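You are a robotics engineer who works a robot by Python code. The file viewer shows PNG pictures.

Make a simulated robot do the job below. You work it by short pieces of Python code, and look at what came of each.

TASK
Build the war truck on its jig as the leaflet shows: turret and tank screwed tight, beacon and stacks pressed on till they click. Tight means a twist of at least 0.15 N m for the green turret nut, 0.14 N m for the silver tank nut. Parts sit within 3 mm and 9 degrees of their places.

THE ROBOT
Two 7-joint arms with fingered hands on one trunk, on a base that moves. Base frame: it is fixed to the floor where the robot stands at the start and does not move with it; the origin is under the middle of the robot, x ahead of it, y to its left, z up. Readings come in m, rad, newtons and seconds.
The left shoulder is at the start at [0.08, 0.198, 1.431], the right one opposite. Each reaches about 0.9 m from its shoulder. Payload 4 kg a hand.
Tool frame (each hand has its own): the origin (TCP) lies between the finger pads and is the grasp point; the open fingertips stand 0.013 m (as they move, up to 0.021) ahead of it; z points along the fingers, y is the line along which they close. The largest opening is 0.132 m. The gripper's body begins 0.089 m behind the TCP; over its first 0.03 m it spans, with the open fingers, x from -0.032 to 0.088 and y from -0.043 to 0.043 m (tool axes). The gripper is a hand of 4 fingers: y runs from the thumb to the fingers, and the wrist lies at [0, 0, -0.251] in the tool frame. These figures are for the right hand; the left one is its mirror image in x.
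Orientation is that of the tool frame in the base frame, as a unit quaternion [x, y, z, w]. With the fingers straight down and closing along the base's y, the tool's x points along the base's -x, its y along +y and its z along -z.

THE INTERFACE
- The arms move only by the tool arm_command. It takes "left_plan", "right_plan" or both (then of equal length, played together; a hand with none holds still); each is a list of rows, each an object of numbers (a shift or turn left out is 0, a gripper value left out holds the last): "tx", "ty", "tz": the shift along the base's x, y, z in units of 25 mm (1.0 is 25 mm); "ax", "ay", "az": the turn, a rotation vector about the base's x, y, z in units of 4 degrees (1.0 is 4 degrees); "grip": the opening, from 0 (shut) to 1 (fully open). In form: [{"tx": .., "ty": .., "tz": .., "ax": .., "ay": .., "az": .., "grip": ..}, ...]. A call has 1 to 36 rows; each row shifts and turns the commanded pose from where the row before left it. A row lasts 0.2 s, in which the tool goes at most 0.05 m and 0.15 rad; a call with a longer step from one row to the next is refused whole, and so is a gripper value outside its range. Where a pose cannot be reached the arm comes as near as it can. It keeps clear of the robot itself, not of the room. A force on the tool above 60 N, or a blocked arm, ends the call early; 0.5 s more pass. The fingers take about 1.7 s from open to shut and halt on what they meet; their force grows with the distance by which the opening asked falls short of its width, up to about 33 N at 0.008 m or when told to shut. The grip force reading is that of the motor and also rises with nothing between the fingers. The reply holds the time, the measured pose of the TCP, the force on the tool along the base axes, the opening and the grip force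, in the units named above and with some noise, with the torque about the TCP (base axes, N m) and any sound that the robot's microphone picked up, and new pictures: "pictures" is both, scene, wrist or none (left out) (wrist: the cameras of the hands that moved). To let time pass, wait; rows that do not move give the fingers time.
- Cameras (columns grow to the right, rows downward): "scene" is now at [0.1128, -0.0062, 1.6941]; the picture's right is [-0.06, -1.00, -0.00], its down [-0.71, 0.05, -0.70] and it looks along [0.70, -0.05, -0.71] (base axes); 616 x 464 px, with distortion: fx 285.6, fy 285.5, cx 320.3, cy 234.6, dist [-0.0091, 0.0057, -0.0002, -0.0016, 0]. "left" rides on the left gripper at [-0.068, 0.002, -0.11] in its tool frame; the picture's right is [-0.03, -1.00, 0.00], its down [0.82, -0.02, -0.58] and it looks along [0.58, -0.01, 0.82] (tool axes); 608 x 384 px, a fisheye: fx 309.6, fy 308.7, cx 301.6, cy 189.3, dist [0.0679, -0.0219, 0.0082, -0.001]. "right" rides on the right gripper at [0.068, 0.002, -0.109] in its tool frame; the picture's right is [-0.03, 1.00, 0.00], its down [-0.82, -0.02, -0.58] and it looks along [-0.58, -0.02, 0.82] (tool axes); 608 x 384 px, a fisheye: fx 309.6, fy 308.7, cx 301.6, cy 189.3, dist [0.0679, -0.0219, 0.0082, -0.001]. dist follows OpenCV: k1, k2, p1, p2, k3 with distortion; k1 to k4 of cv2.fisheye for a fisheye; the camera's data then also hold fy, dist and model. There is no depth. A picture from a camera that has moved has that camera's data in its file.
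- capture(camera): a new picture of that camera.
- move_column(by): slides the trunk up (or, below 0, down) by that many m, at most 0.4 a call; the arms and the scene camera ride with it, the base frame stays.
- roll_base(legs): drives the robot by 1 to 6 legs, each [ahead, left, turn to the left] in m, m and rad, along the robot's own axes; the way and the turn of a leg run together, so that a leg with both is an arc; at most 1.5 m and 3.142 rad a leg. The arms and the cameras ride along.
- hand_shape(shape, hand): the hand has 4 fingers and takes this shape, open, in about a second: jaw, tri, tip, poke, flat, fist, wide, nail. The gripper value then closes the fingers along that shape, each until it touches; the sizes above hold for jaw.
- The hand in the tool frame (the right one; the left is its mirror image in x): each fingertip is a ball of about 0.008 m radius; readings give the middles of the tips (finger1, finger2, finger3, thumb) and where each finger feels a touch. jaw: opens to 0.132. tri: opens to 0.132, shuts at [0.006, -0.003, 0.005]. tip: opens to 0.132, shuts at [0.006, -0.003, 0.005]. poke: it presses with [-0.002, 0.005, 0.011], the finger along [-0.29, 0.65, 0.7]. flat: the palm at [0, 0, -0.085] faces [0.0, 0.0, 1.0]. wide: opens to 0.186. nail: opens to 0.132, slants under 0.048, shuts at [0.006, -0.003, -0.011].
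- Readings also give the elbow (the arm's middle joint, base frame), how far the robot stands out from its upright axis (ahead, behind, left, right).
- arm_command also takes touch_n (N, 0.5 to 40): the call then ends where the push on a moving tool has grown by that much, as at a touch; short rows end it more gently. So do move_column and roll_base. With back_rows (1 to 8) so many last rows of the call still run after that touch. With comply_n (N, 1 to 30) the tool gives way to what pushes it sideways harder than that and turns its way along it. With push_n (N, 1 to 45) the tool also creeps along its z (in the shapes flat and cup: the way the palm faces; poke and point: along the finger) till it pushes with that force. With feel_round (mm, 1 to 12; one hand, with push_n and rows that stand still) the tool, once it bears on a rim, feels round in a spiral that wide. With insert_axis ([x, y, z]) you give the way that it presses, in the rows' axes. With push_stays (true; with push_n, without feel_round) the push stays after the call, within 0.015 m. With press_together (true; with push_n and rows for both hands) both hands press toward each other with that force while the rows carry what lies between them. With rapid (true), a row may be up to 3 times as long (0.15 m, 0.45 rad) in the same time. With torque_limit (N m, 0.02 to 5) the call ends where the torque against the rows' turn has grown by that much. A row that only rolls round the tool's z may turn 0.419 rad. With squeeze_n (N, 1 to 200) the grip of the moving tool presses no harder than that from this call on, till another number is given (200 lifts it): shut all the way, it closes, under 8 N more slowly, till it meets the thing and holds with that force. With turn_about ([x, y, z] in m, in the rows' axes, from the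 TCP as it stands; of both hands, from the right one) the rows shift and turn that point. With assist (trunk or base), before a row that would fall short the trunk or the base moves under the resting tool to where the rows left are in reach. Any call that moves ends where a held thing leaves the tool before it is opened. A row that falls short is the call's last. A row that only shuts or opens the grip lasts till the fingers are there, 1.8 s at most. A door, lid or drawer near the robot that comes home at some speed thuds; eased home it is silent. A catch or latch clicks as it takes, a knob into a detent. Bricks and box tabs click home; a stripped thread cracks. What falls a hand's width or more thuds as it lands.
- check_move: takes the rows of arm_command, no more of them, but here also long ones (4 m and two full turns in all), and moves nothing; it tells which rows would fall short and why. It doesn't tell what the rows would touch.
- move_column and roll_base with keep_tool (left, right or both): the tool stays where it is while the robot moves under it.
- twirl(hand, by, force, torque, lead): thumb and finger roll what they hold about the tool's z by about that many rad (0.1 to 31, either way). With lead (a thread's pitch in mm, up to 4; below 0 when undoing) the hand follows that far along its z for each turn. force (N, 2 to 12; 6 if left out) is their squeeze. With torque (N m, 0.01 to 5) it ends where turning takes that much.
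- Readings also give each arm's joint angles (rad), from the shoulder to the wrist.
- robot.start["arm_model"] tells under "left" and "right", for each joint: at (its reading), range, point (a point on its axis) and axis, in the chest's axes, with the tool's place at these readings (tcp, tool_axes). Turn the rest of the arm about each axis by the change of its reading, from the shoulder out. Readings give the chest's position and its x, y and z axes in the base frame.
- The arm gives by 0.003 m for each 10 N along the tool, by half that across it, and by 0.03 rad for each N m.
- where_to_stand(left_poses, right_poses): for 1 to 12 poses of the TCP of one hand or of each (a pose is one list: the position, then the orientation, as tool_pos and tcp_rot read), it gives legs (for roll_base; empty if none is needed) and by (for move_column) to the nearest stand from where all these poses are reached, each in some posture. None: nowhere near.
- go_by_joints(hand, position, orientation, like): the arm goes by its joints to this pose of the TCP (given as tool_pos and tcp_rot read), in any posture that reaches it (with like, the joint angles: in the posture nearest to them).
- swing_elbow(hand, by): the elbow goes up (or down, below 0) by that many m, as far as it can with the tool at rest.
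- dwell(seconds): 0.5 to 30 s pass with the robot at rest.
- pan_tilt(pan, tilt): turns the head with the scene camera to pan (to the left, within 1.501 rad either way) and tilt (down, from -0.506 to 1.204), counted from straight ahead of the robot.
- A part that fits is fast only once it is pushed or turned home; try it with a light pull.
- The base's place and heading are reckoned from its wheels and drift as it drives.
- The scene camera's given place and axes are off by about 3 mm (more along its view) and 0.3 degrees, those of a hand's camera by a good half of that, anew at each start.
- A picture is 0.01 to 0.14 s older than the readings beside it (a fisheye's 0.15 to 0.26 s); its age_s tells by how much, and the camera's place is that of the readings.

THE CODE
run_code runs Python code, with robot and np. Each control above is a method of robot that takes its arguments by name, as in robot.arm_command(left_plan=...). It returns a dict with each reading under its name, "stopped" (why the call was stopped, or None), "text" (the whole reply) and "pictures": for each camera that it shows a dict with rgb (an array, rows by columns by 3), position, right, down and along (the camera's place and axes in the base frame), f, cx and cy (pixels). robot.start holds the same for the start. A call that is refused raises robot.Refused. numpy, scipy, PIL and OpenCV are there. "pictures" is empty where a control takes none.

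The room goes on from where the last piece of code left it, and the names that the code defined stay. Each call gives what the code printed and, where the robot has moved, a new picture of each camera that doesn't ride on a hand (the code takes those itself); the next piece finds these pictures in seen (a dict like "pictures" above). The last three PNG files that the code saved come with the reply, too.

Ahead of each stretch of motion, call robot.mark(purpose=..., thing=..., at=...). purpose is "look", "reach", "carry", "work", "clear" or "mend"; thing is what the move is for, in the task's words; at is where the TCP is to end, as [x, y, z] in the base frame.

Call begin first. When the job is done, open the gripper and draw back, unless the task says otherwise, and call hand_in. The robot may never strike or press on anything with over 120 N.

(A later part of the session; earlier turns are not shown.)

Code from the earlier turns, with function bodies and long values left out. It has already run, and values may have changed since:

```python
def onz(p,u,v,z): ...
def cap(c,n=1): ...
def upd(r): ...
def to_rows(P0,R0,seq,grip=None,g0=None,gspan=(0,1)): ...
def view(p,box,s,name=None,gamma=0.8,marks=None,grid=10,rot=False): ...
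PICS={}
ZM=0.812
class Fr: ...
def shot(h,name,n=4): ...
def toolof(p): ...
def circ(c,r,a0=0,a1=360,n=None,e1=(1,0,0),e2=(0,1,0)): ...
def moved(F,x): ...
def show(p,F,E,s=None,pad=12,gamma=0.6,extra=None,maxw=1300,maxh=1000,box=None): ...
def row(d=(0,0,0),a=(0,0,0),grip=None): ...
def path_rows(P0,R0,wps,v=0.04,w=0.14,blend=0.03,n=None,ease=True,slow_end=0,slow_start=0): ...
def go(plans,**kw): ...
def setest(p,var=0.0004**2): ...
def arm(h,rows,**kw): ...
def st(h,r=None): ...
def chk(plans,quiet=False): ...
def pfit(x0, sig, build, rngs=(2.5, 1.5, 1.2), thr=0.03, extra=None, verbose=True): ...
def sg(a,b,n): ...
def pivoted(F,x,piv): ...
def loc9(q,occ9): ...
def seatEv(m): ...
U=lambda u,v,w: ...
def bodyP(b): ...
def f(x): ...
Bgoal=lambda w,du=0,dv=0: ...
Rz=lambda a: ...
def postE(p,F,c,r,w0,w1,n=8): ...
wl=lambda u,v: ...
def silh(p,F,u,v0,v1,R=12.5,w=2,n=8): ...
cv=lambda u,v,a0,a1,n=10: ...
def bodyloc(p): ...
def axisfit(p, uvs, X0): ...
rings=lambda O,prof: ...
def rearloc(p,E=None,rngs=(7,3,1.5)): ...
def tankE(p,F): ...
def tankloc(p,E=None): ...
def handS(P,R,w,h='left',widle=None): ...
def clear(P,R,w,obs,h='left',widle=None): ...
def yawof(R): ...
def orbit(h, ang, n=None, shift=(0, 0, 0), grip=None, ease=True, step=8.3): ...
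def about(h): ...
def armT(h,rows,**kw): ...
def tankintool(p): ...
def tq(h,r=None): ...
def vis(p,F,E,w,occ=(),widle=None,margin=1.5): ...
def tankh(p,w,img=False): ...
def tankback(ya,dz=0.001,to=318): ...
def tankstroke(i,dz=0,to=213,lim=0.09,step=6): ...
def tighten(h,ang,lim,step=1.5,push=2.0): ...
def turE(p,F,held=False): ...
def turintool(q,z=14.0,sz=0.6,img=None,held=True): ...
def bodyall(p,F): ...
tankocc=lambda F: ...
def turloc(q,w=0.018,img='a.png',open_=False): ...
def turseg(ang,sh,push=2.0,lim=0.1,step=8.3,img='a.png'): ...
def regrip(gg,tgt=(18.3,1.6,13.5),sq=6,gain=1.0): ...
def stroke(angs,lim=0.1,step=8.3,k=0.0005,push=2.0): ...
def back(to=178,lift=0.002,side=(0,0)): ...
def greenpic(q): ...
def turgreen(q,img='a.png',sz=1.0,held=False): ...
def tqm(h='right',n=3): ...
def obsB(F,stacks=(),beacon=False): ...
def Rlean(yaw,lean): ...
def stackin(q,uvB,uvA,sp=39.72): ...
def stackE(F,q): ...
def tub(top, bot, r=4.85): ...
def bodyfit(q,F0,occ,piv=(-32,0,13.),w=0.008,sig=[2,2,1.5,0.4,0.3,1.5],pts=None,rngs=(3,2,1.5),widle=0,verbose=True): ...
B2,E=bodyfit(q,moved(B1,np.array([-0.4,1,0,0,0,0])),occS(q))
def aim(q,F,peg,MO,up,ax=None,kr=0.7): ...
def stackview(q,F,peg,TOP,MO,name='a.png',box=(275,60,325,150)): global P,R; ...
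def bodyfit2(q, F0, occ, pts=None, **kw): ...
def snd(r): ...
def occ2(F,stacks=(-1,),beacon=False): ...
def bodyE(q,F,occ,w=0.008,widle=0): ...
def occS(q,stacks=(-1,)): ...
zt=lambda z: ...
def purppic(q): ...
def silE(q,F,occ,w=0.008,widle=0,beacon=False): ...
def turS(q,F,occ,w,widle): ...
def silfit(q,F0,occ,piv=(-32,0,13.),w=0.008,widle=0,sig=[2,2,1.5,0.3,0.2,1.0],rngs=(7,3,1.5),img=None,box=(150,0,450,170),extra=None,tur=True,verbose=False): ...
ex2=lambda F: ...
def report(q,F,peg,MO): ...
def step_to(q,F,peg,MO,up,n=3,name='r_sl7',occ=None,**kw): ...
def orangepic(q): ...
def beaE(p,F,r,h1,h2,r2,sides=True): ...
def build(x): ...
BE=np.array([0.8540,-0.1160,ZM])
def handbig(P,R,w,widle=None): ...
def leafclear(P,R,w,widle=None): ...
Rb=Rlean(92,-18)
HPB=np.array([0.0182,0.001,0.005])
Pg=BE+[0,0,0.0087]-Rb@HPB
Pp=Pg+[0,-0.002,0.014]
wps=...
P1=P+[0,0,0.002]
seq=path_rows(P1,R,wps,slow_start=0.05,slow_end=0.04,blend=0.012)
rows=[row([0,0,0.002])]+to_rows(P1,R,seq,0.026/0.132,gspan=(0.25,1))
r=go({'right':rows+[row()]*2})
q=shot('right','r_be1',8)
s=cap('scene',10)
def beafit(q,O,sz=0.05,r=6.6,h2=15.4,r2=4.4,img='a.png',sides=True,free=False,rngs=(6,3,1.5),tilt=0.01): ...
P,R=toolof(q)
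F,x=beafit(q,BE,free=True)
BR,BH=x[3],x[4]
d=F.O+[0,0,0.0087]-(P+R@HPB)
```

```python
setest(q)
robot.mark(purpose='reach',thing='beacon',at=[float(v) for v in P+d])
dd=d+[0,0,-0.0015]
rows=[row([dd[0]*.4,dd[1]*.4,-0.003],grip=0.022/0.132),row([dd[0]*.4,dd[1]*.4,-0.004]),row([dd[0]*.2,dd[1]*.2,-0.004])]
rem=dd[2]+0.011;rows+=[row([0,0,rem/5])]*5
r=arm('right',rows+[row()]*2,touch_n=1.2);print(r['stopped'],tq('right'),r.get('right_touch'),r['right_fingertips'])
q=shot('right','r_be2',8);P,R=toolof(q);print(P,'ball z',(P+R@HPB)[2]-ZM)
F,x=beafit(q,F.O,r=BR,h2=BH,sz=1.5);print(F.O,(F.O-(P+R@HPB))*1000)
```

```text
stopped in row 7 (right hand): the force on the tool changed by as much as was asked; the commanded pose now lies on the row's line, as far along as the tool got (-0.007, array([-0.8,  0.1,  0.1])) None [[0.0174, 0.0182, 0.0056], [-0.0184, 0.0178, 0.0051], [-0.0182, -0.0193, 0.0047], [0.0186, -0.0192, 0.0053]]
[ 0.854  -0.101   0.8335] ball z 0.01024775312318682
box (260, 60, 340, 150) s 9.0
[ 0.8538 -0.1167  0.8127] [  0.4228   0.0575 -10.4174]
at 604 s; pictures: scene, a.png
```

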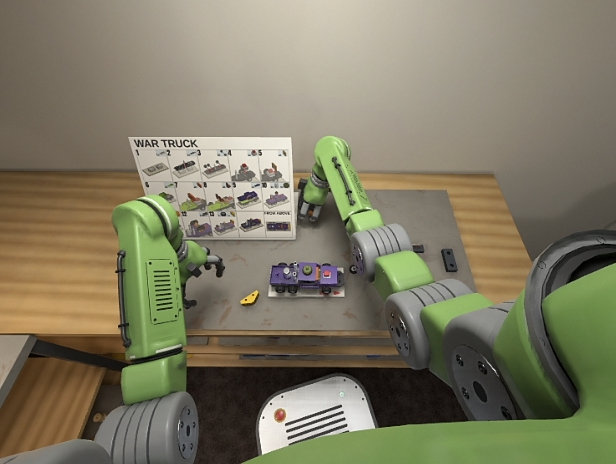

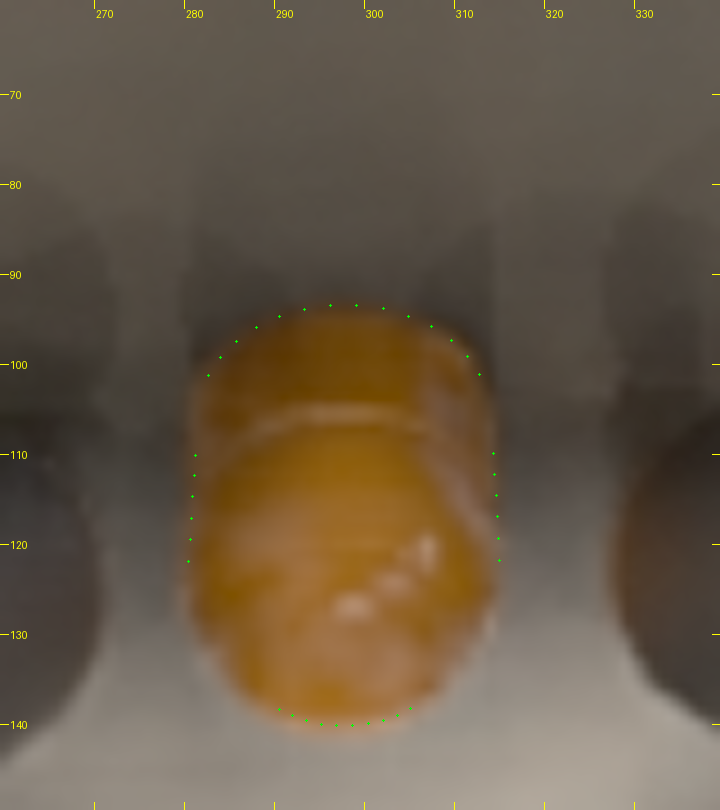

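```python
r=arm('right',[row([0,0,-0.0007])]*3+[row()]*2,touch_n=2.0);print(r['stopped'],tq('right'),r.get('right_touch'))
q=shot('right','r_be3',8);P,R=toolof(q);print(P,'ball z',(P+R@HPB)[2]-ZM)
F,x=beafit(q,F.O,r=BR,h2=BH,sz=1.0);print(F.O,(F.O-(P+R@HPB))*1000)
```

```text
stopped in row 4 (right hand): the force on the tool changed by as much as was asked; the commanded pose now lies on the row's line, as far along as the tool got (0.026, array([-0.4,  0.2,  1.5])) [[0.0231, 0.0179, 0.0151], None, None, None]
[ 0.8541 -0.1005  0.8338] ball z 0.010556536873558509
box (260, 60, 340, 150) s 9.0
[ 0.8536 -0.1161  0.812 ] [  0.1172   0.2007 -11.4057]
at 606 s; pictures: scene, a.png
```

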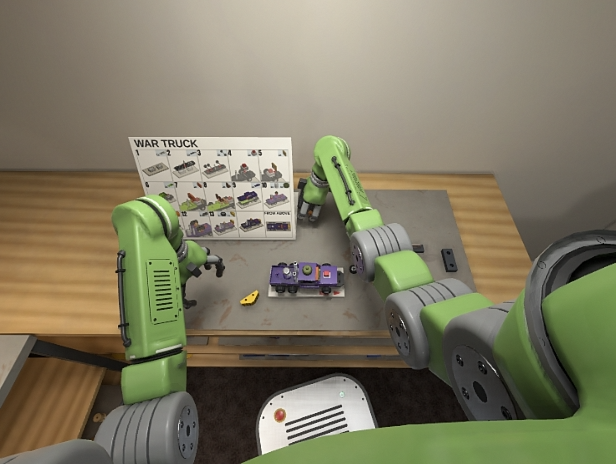

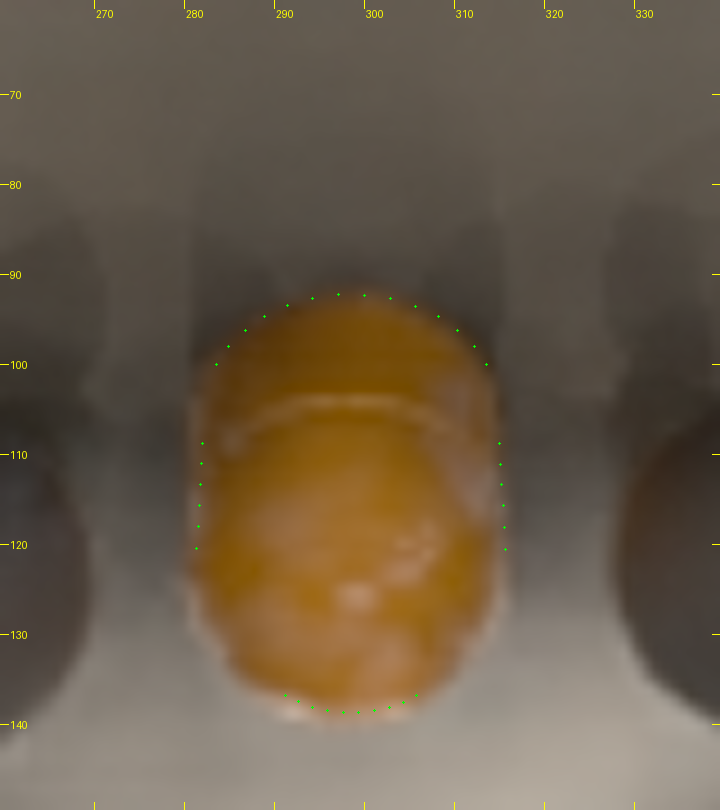

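```python
r=arm('right',[row([0,-0.0002,0.0002]),row(grip=0.0),row(),row()],squeeze_n=5.5);print(r['stopped'],tq('right'),r.get('right_touch'),r['right_grip_force'],r['right_fingertips'])
q=shot('right','r_be4',8);P,R=toolof(q)
F,x=beafit(q,F.O,r=BR,h2=BH,sz=0.5,sides=False);print(F.O,(F.O-(P+R@HPB))*1000)
```

```text
None (0.021, array([-0.72, -0.38,  1.74])) [[0.0199, 0.0066, 0.0059], None, None, [0.0181, -0.0073, 0.0062]] 2.7 [[0.019, 0.0124, 0.0045], [-0.0178, 0.0039, 0.0041], [-0.0185, -0.0077, 0.005], [0.0187, -0.0133, 0.0046]]
box (260, 60, 340, 150) s 9.0
[ 0.853  -0.1162  0.8123] [  0.2737  -0.0806 -10.7947]
at 608 s; pictures: scene, a.png
```

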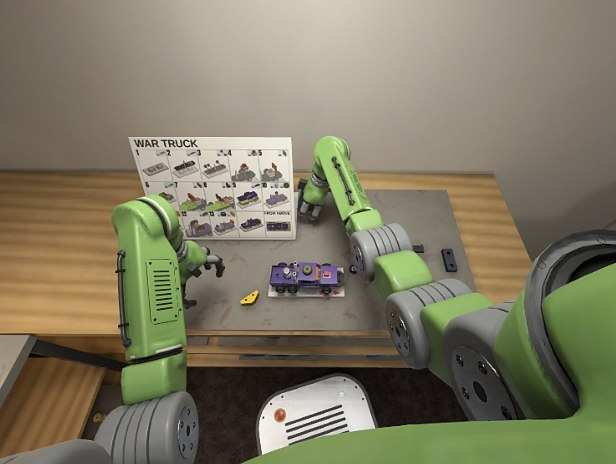

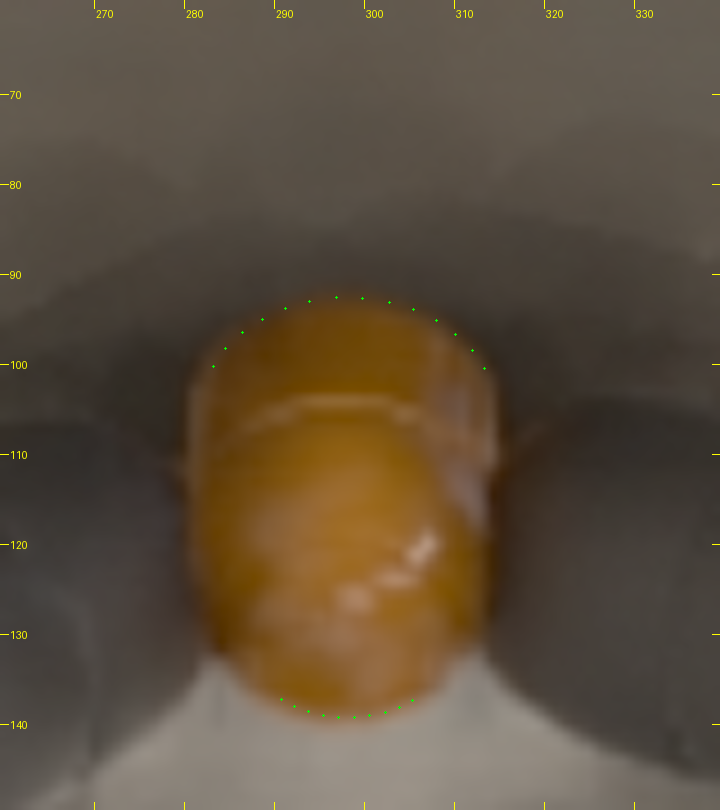

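```python
setest(q);GB=R.T@(F.O-P)*1000;print(GB)
Pt=B2.w(0,0.5,49.7+22)-Rb@GB/1000
robot.mark(purpose='carry',thing='beacon',at=[float(v) for v in Pt])
r=arm('right',[row([0,0,0.001]),row([0,0,0.002]),row([0,-0.001,0.004]),row([0,-0.002,0.006]),row([0,-0.001,0.003]),row(),row()]);print(r['stopped'],tq('right'),r.get('right_touch'),r['right_grip_force'],r['right_fingertips'],snd(r))
q=shot('right','r_be5',8);P,R=toolof(q)
F,x=beafit(q,P+R@GB/1000,r=BR,h2=BH,sz=0.5,sides=False);print(R.T@(F.O-P)*1000)
```

```text
[21.6131  0.7275 15.2413]
None (0.024, array([-0.24,  0.1 , -0.12])) [[0.0175, 0.0076, 0.0063], None, None, [0.0181, -0.0074, 0.0045]] 3.2 [[0.0173, 0.0134, 0.0061], [-0.0184, 0.0043, 0.0047], [-0.0182, -0.008, 0.0059], [0.0187, -0.0133, 0.0046]] []
box (260, 60, 340, 150) s 9.0
[21.7777  0.6129 15.4211]
at 609 s; pictures: scene, a.png
```

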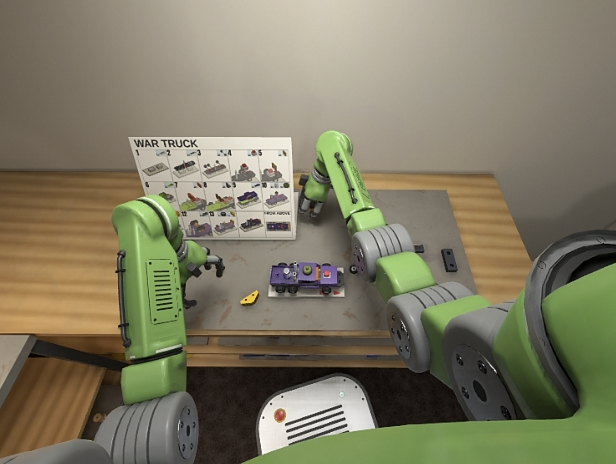

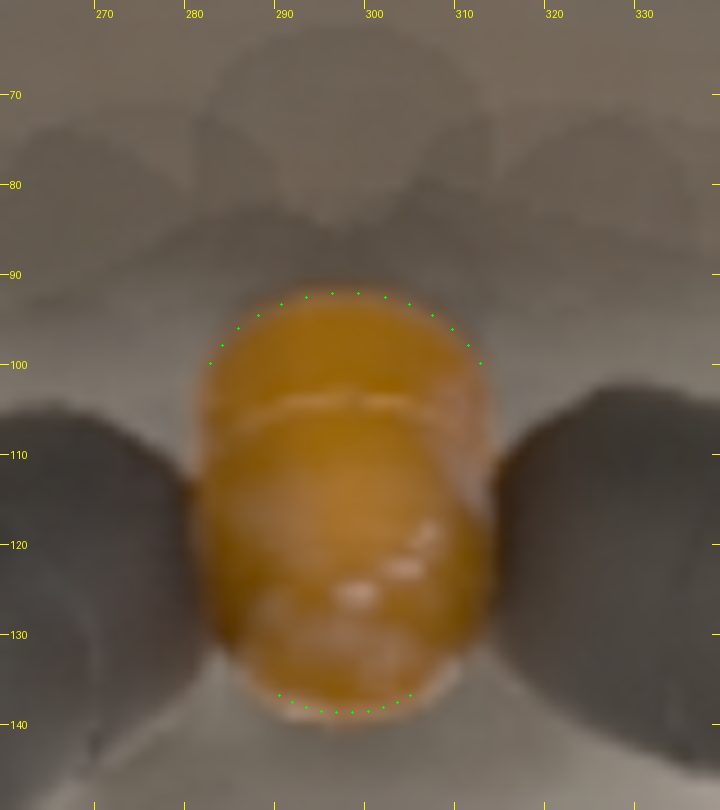

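```python
setest(q);GB=R.T@(F.O-P)*1000
Rb2=Rlean(90,-18);Pt=B2.w(0.5,0.5,68)-Rb2@GB/1000
wps=[(np.array([0.80,-0.125,0.905]),Rb2),(np.array([0.69,-0.115,0.955]),Rb2),(Pt+[0,0,0.012],Rb2),(Pt,Rb2)]
seq=path_rows(P,R,wps,v=0.03,slow_start=0.04,slow_end=0.04,blend=0.015)
print([leafclear(a,b,0.012,0)[0] for a,b in seq]);print([min(clear(a,b,0.012,obsB(B2,(-1,1)),'right',0).values()) for i,(a,b) in enumerate(seq)])
robot.mark(purpose='carry',thing='beacon',at=[float(v) for v in Pt])
r=go({'right':to_rows(P,R,seq)+[row()]*2});st('right');print(snd(r))
q=shot('right','r_be6',10);P,R=toolof(q)
F,x=beafit(q,P+R@GB/1000,r=BR,h2=BH,sz=0.3,sides=False);print(R.T@(F.O-P)*1000)
view(q,(190,0,410,220),5,'b.png',0.55,marks=[(B2.w(np.array([[0,0.5,55.2]])),(255,0,0))])
```

```text
[np.float64(19.5), np.float64(18.1), np.float64(18.0), np.float64(20.0), np.float64(23.3), np.float64(37.2), np.float64(58.8), np.float64(83.6), np.float64(108.7), np.float64(133.0), np.float64(154.7), np.float64(157.4), np.float64(156.2)]
[160.6, 151.5, 135.6, 121.0, 105.1, 88.0, 72.6, 60.4, 46.9, 31.0, 27.2, 20.4, 17.8]
t 612.6 right [ 0.6158 -0.1065  0.9429] est [ 0.6163 -0.1072  0.9434] yaw 90.2 F [-0.7, 0.4, -0.6] M [-0.01, 0.04, 0.02] w 0.0057 gf 3.1 ['stops so far: 1'] [('right_touch', [[0.0177, 0.0072, 0.0048], None, None, [0.0178, -0.0066, 0.0046]])]
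[]
box (260, 60, 340, 150) s 9.0
[21.8498  0.5922 15.529 ]
at 613 s; pictures: scene, a.png, b.png
```

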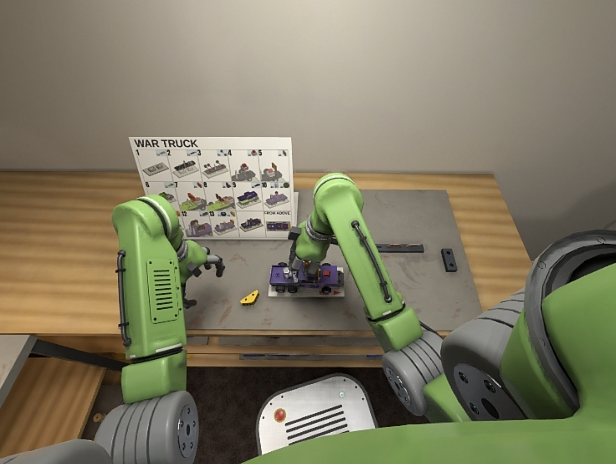

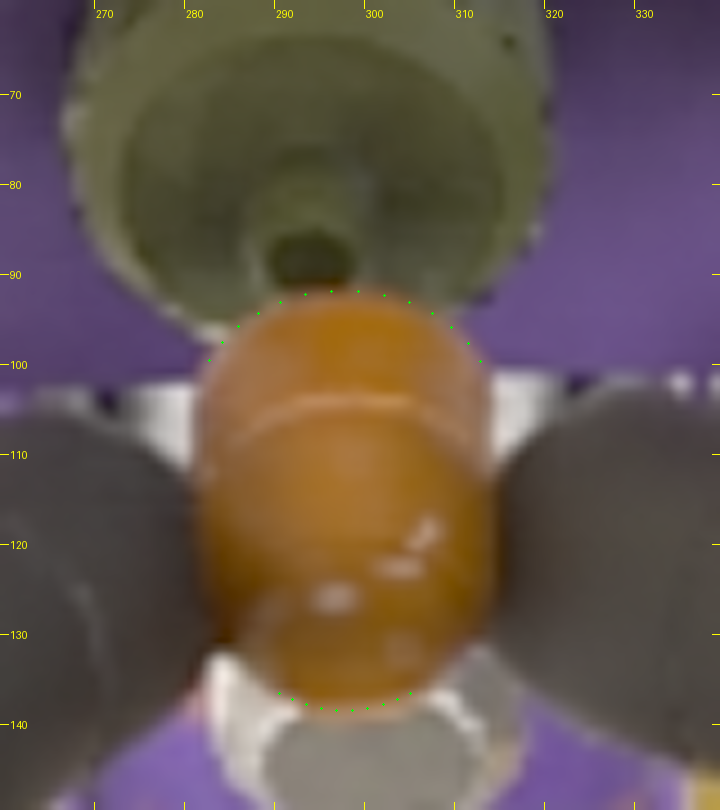

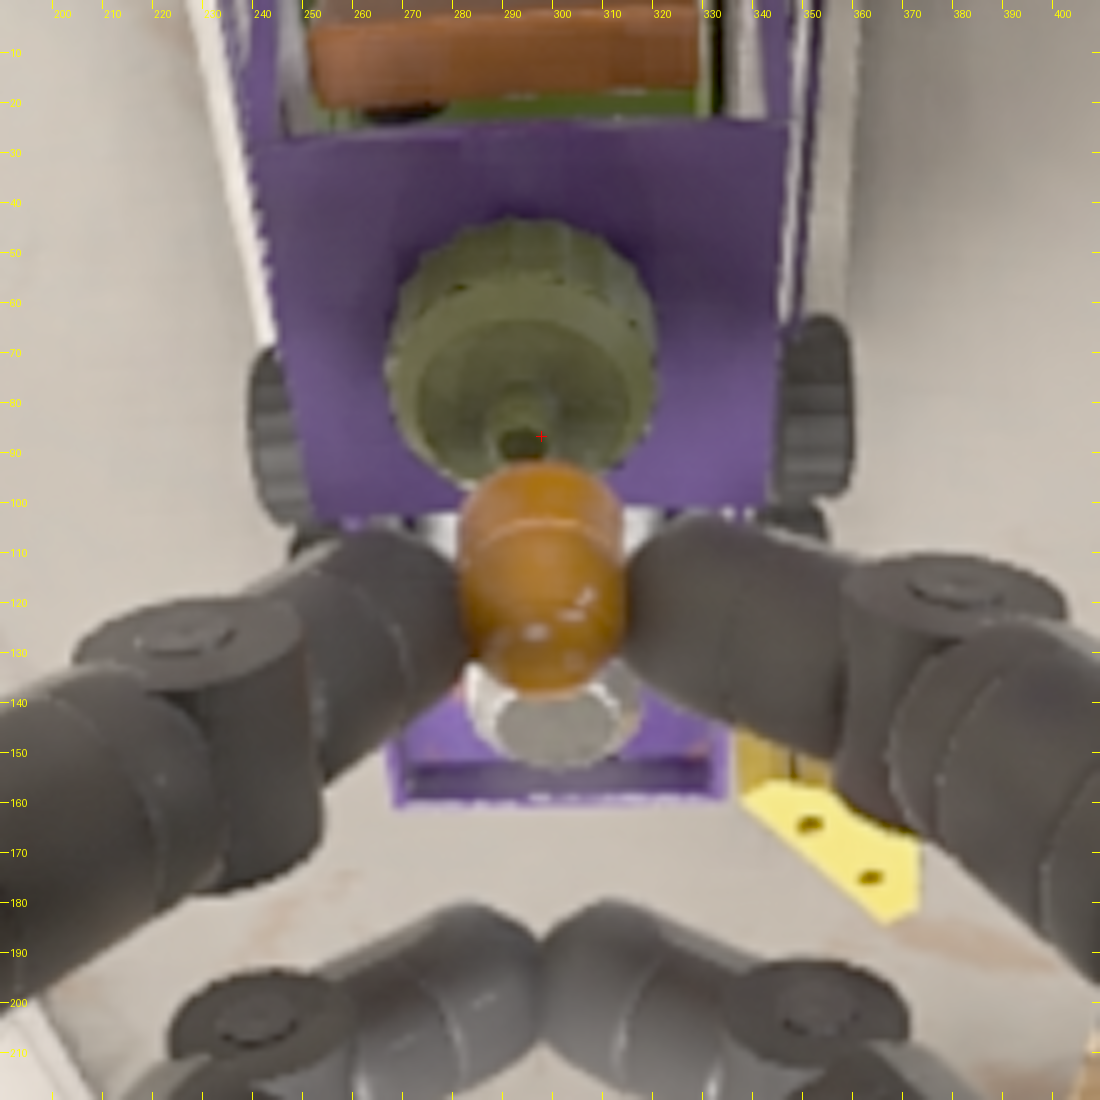

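```python
def roofE(q,F,w,occ):
    d=F.l(q['position'])[:2];an=np.degrees(np.arctan2(d[1],d[0]))
    E=np.vstack([sg((21.4,-24,37.2),(21.4,24,37.2),30),sg((-23.8,-24,37.2),(-23.8,24,37.2),24),sg((-22,24.8,37.2),(20,24.8,37.2),16),sg((-22,-24.8,37.2),(20,-24.8,37.2),16),
      circ((-0.35,0.5,37.2),12.5,an-70,an+70,n=20),circ((-0.35,0.5,49.7),9.7,an-80,an+80,n=20),circ((-0.35,0.5,47.2),12.5,an+85,an+275,n=24)])
    return vis(q,F,E,w,occ,widle=0)
def rooffit(q,F0,img='b.png',rngs=(6,3,1.5),verbose=True):
    P,R=toolof(q);occ=[(P+R@GB/1000+[0,0,z],8) for z in(0.002,0.006,0.01)];piv=np.array([0,0,45.]);E=roofE(q,F0,0.012,occ)
    x=pfit(np.zeros(6),[2,2,1.5,0.3,0.3,1.0],lambda x:[(q,pivoted(F0,x,piv),E)],rngs=rngs,thr=0.02,verbose=verbose);F=pivoted(F0,x,piv)
    m=P+R@GB/1000
    if img: show(q,F,E,box=(225,10,370,150),s=7,gamma=0.55,extra=[(F.w(circ(TP,2.3,n=12)[:,:3]),(255,0,0)),(Fr(m,0).w(circ((0,0,0),BR,n=24)[:,:3]),(255,255,0))]).save(img)
    return F
GB=R.T@(F.O-P)*1000;TP=np.array([-0.35,0.5,55.2])
B7=rooffit(q,moved(B2,np.array([-0.5,1.5,0,0,0,0])))
print(B7.l(onz(q,294.2,89,B7.w(*TP)[2])),B7.l(P+R@GB/1000),np.degrees(B7.R[2,:2]))
```

```text
x [ 1.33  0.34  1.35 -0.   -0.2   0.92] 
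sd [0.19 0.06 0.33 0.24 0.27 0.31] ['118/118 med 0.37']
box (225, 10, 370, 150) s 7.0
[-0.8974  0.2856 55.2112] [-1.2304 -1.4697 66.1996] [ 1.4315 -0.6664]
at 613 s; pictures: b.png
```

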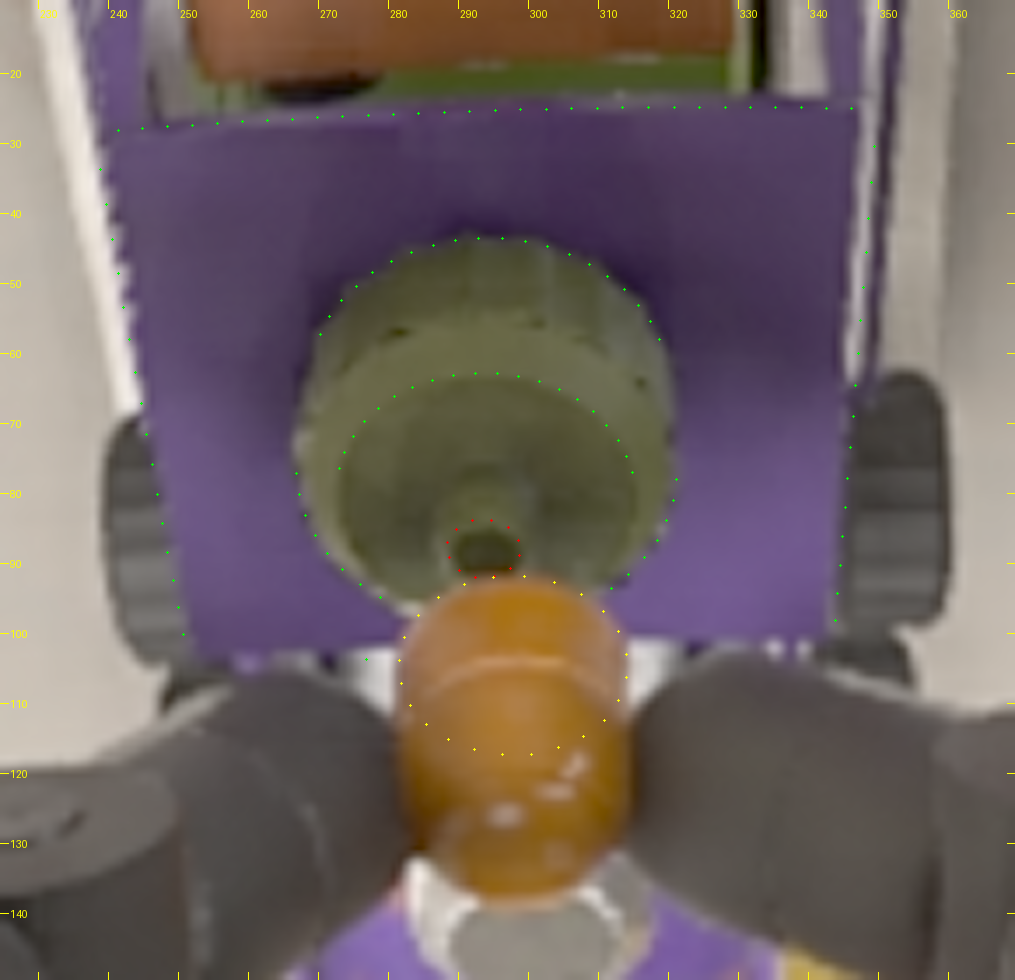

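```python
TP=np.array([-0.9,0.3,55.2])
def bstep(q,F,up,n=3,name='r_be7',**kw):
    P,R=toolof(q);Pn,Rn,dr=aim(q,F,TP,GB,up);d=Pn-P;print('move',(d*1000).round(2),dr)
    w=np.r_[np.ones(n-1),0.6];w/=w.sum()
    r=arm('right',[row(d*k) for k in w]+[row()]*2,**kw);print(tq('right'),r['right_grip_force'],r['stopped'],snd(r))
    q=shot('right',name,12);F2=rooffit(q,F,rngs=(5,2.5,1.5));report(q,F2,TP,GB);return q,F2
robot.mark(purpose='carry',thing='beacon',at=[float(v) for v in aim(q,B7,TP,GB,0)[0]])
q,B8=bstep(q,B7,3.5,n=4)
```

```text
move [ 1.55 -3.34 -7.51] [ 0.0267  0.7822 -1.    ]
(-0.013, array([ 0.22,  0.12, -0.02])) 2.7 None []
x [ 1.53 -1.11  2.05 -0.   -0.12 -0.43] 
sd [0.24 0.07 0.39 0.25 0.28 0.35] ['101/101 med 0.45']
box (225, 10, 370, 150) s 7.0
mouth-peg [2.77 1.06 1.84] ray miss [ 1.25  1.13 -0.  ]
at 614 s; pictures: scene, b.png
```

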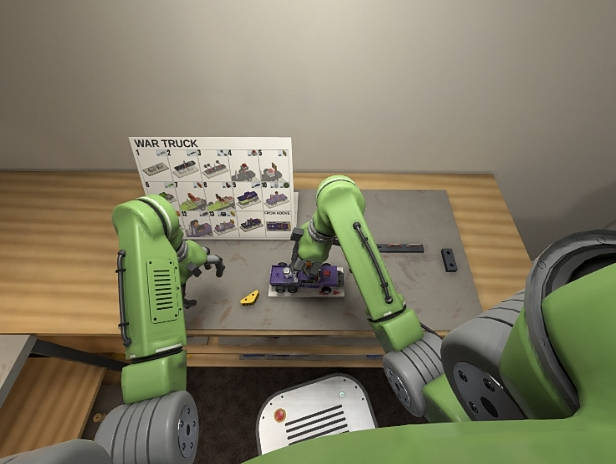

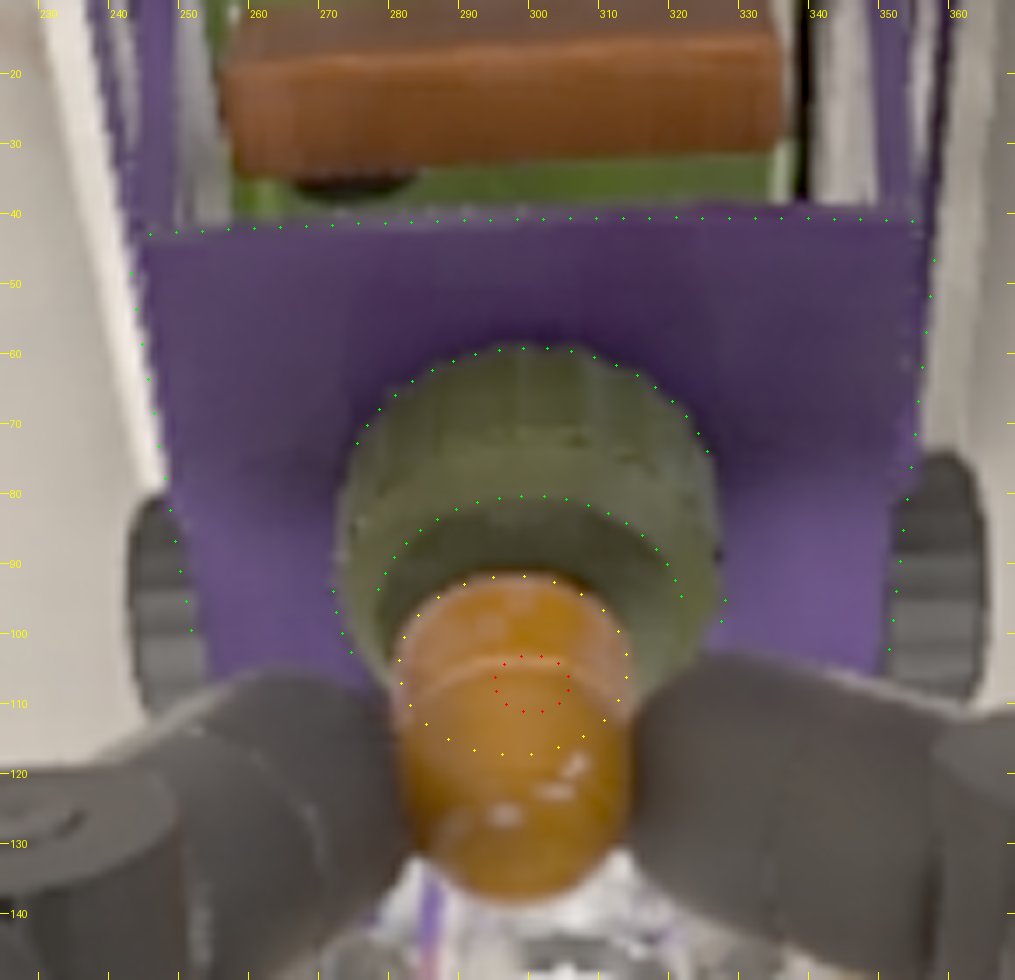

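```python
q,B8=bstep(q,B8,1.9,n=3,name='r_be8')
```

```text
move [-1.12  1.24 -0.  ] [ 0.0276  0.781  -1.    ]
(-0.024, array([ 0.23, -0.25,  0.03])) 2.8 None []
x [-0.37 -0.13 -0.54 -0.01 -0.18 -0.36] 
sd [0.26 0.07 0.43 0.25 0.28 0.35] ['105/105 med 0.38']
box (225, 10, 370, 150) s 7.0
mouth-peg [ 1.41 -0.27  2.17] ray miss [-0.4 -0.2 -0. ]
at 616 s; pictures: scene, b.png
```

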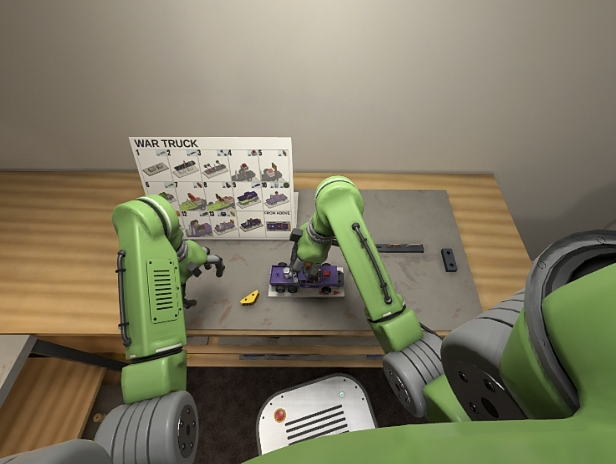

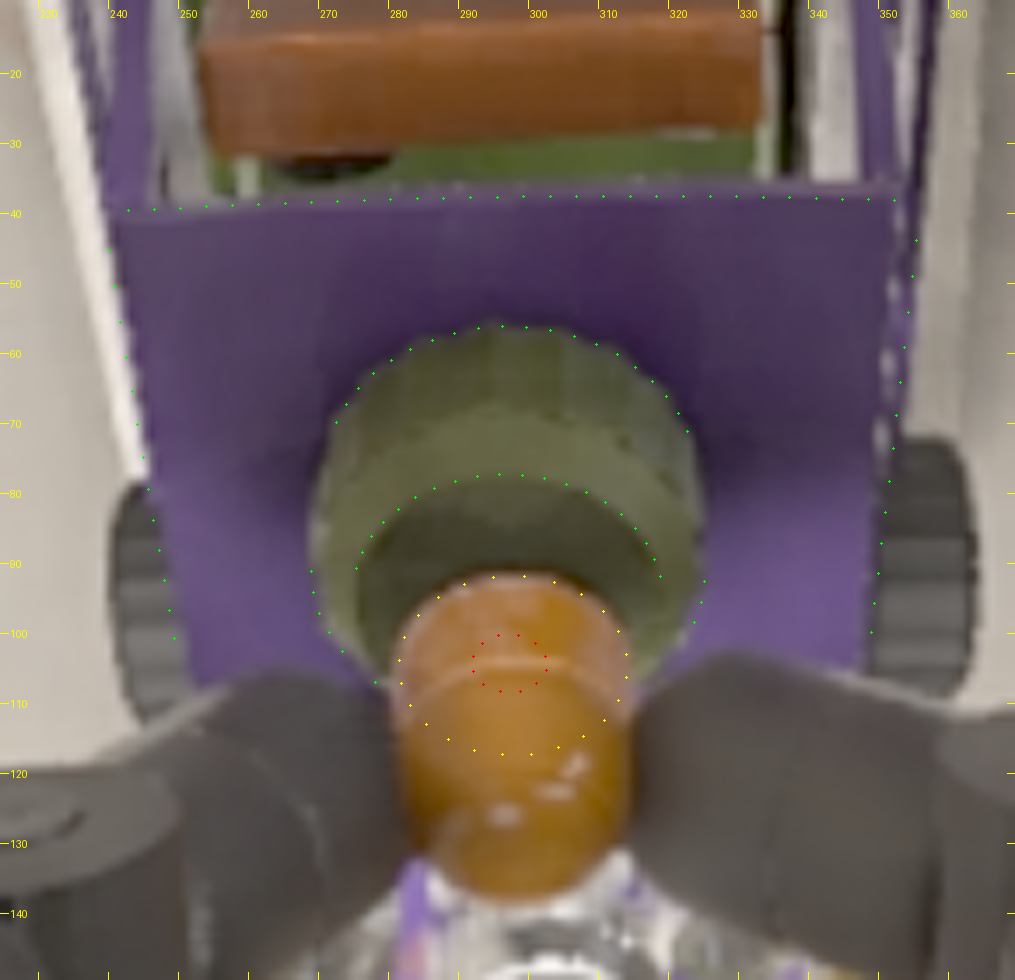

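```python
z0=toolof(q)[0]
robot.mark(purpose='work',thing='beacon',at=[float(v) for v in z0+[0,0.0017,-0.008]])
r=arm('right',[row([0.00005,0.00058,-0.00085])]*3+[row([0,0,-0.0008])]*4+[row()]*2,touch_n=2.2)
print(r['stopped'],tq('right'),r['right_grip_force'],r.get('right_touch'),snd(r))
q=shot('right','r_be9',12);B8=rooffit(q,B8,rngs=(5,2.5,1.5));report(q,B8,TP,GB);print(toolof(q)[0]-z0)
```

```text
None (0.012, array([-0.09,  0.2 ,  0.44])) 2.8 [[0.0193, 0.0057, 0.005], None, None, [0.0185, -0.0072, 0.0059]] []
x [-0.39 -0.65 -0.16 -0.11 -0.1  -0.58] 
sd [0.22 0.06 0.36 0.25 0.28 0.32] ['101/101 med 0.37']
box (225, 10, 370, 150) s 7.0
mouth-peg [-1.07 -0.67 -2.76] ray miss [ 1.24 -0.74  0.  ]
[-0.001   0.0027 -0.0052]
at 618 s; pictures: scene, b.png
```

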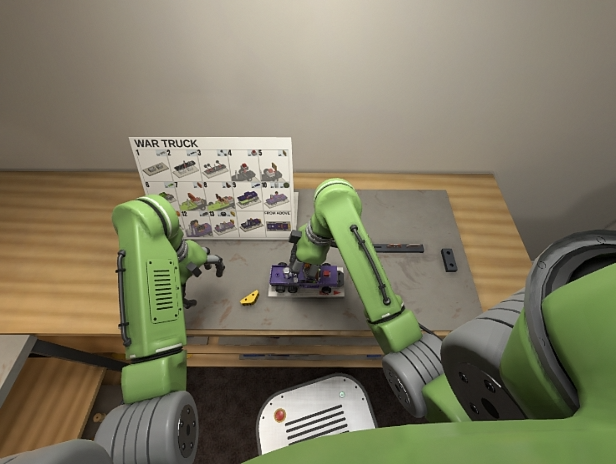

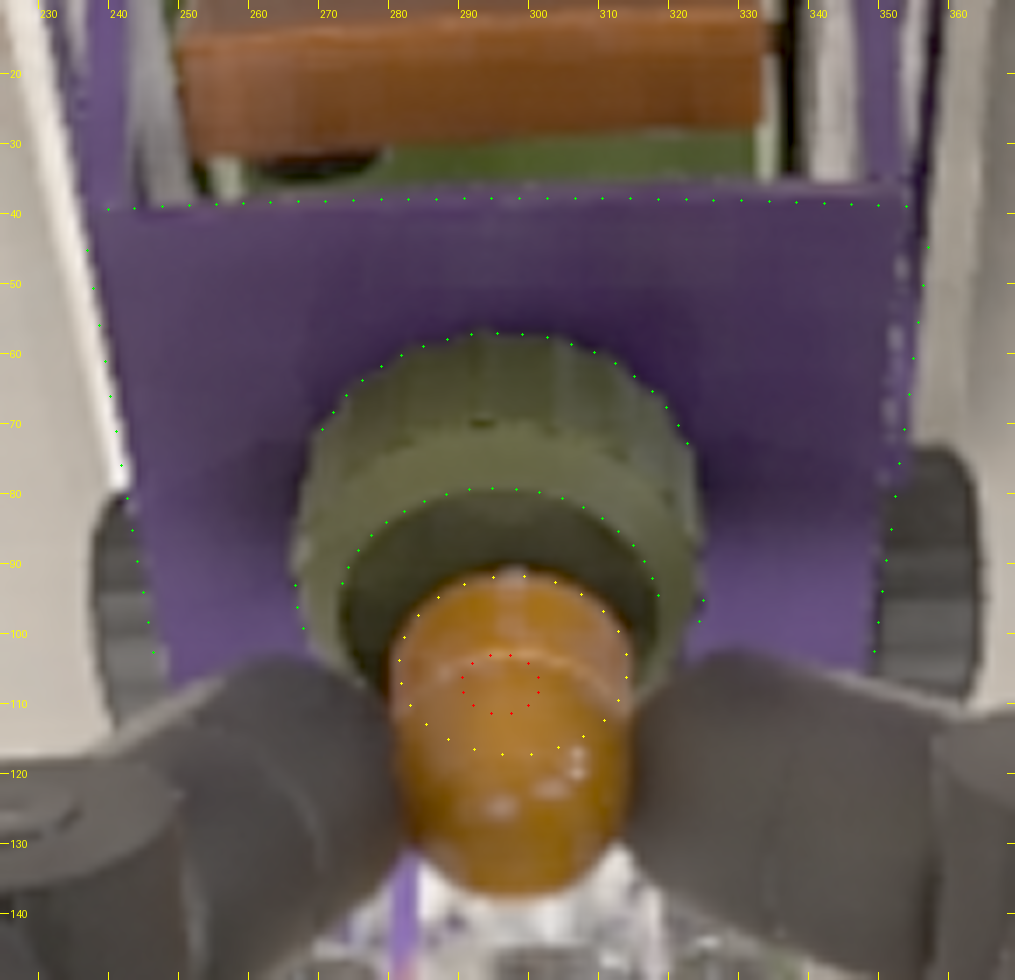

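```python
z0=toolof(q)[0]
r=arm('right',[row([0.0002,-0.0003,-0.0007])]*2+[row([0,0,-0.0006])]*7+[row()]*2,touch_n=6)
print(r['stopped'],tq('right'),r['right_grip_force'],r.get('right_touch'),snd(r))
q=shot('right','r_be10',12);B8=rooffit(q,B8,rngs=(5,2.5,1.5));report(q,B8,TP,GB);print(toolof(q)[0]-z0)
```

```text
None (-0.012, array([0.18, 1.15, 0.86])) 3.3 [[0.0197, 0.0062, 0.0061], None, None, [0.0192, -0.0067, 0.0047]] []
x [ 0.19  0.33 -1.02  0.04 -0.1   0.53] 
sd [0.19 0.06 0.3  0.24 0.28 0.33] ['90/90 med 0.29']
box (225, 10, 370, 150) s 7.0
mouth-peg [ 0.28  0.36 -6.64] ray miss [5.85 0.14 0.  ]
[ 0.0012 -0.0017 -0.0049]
at 620 s; pictures: scene, b.png
```

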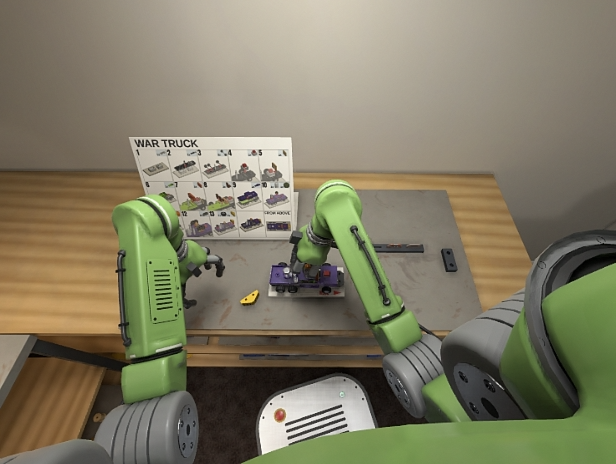

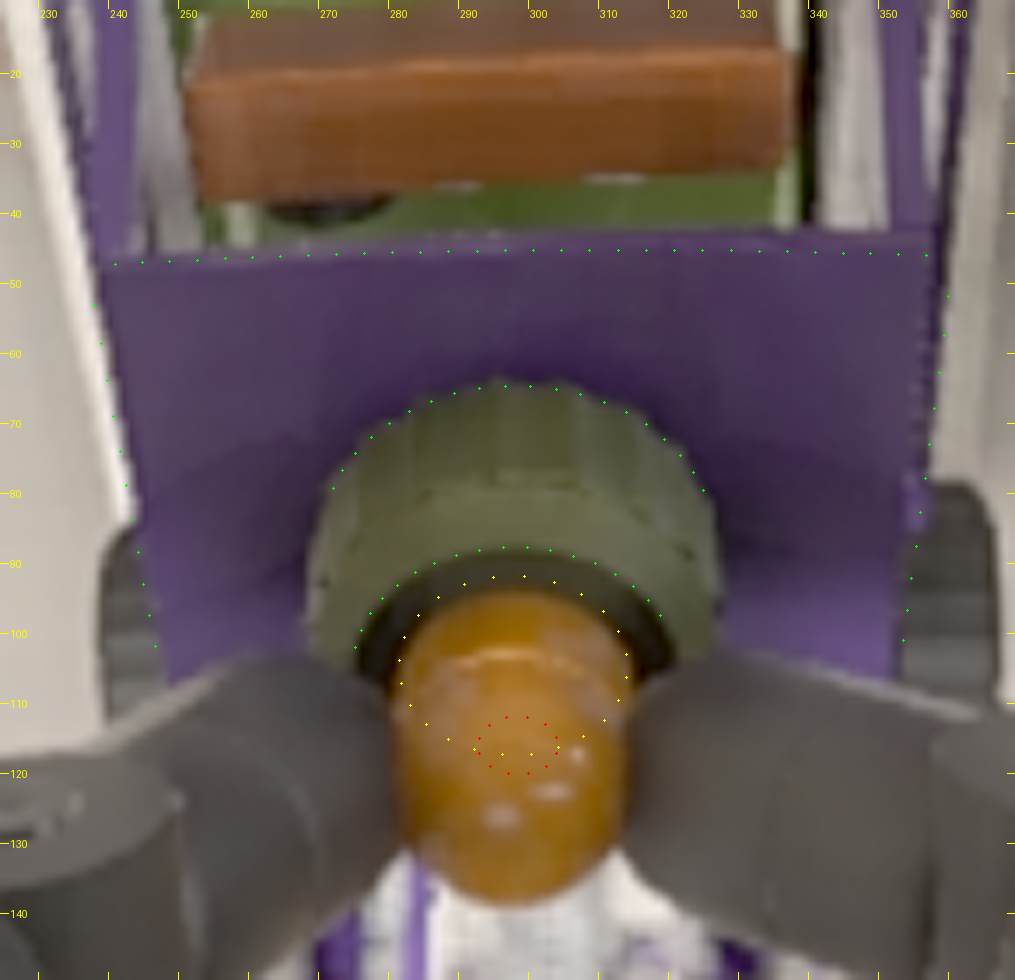

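```python
z0=toolof(q)[0]
r=arm('right',[row([0,0.0004,-0.0005])]*2+[row([0,0,-0.0005])]*4+[row()]*2,touch_n=5)
print(r['stopped'],tq('right'),r['right_grip_force'],r.get('right_touch'),snd(r))
q=shot('right','r_be11',12);B8=rooffit(q,B8,rngs=(5,2.5,1.5));report(q,B8,TP,GB);print(toolof(q)[0]-z0)
```

```text
None (-0.019, array([-0.62,  1.25,  3.55])) 5.4 [[0.0179, 0.0071, 0.0045], None, None, [0.0178, -0.0069, 0.0046]] ['heard: snap']
x [0.04 0.19 0.52 0.13 0.04 1.45] 
sd [0.21 0.08 0.36 0.27 0.29 0.28] ['91/94 med 0.75']
box (225, 10, 370, 150) s 7.0
mouth-peg [-2.14  0.76 -9.1 ] ray miss [5.47 0.28 0.  ]
[ 0.0005  0.0023 -0.002 ]
at 623 s; pictures: scene, b.png
```

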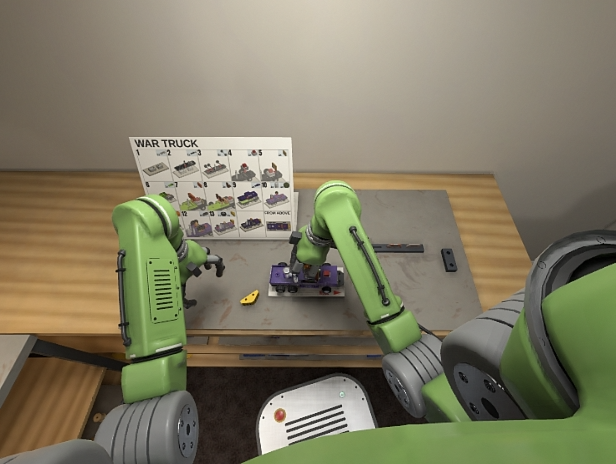

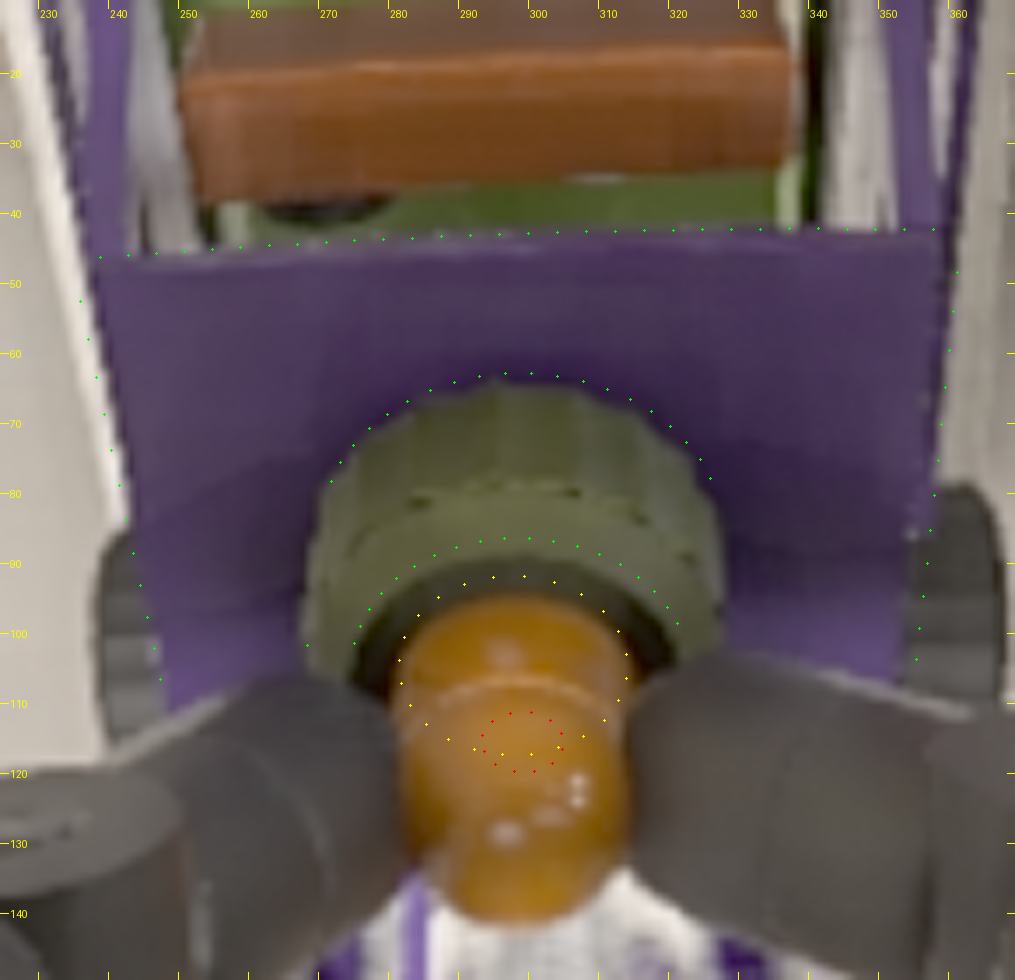

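```python
z0=toolof(q)[0]
r=arm('right',[row([-0.0001,0.0001,0.0005])]*7+[row()]*3)
print(r['stopped'],tq('right'),r['right_grip_force'],r.get('right_touch'),snd(r))
q=shot('right','r_be12',12);B8=rooffit(q,B8,rngs=(5,2.5,1.5));report(q,B8,TP,GB);print(toolof(q)[0]-z0)
```

```text
None (0.004, array([ 0.39, -0.12, -0.74])) 3.1 [[0.0182, 0.0054, 0.0053], None, None, [0.0189, -0.0073, 0.0049]] []
x [-0.38 -0.37 -0.13 -0.16 -0.12 -0.53] 
sd [0.22 0.07 0.35 0.24 0.28 0.34] ['93/95 med 0.43']
box (225, 10, 370, 150) s 7.0
mouth-peg [-2.03  0.03 -8.5 ] ray miss [ 5.12 -0.37  0.  ]
[-0.0011  0.0003  0.0005]
at 625 s; pictures: scene, b.png
```

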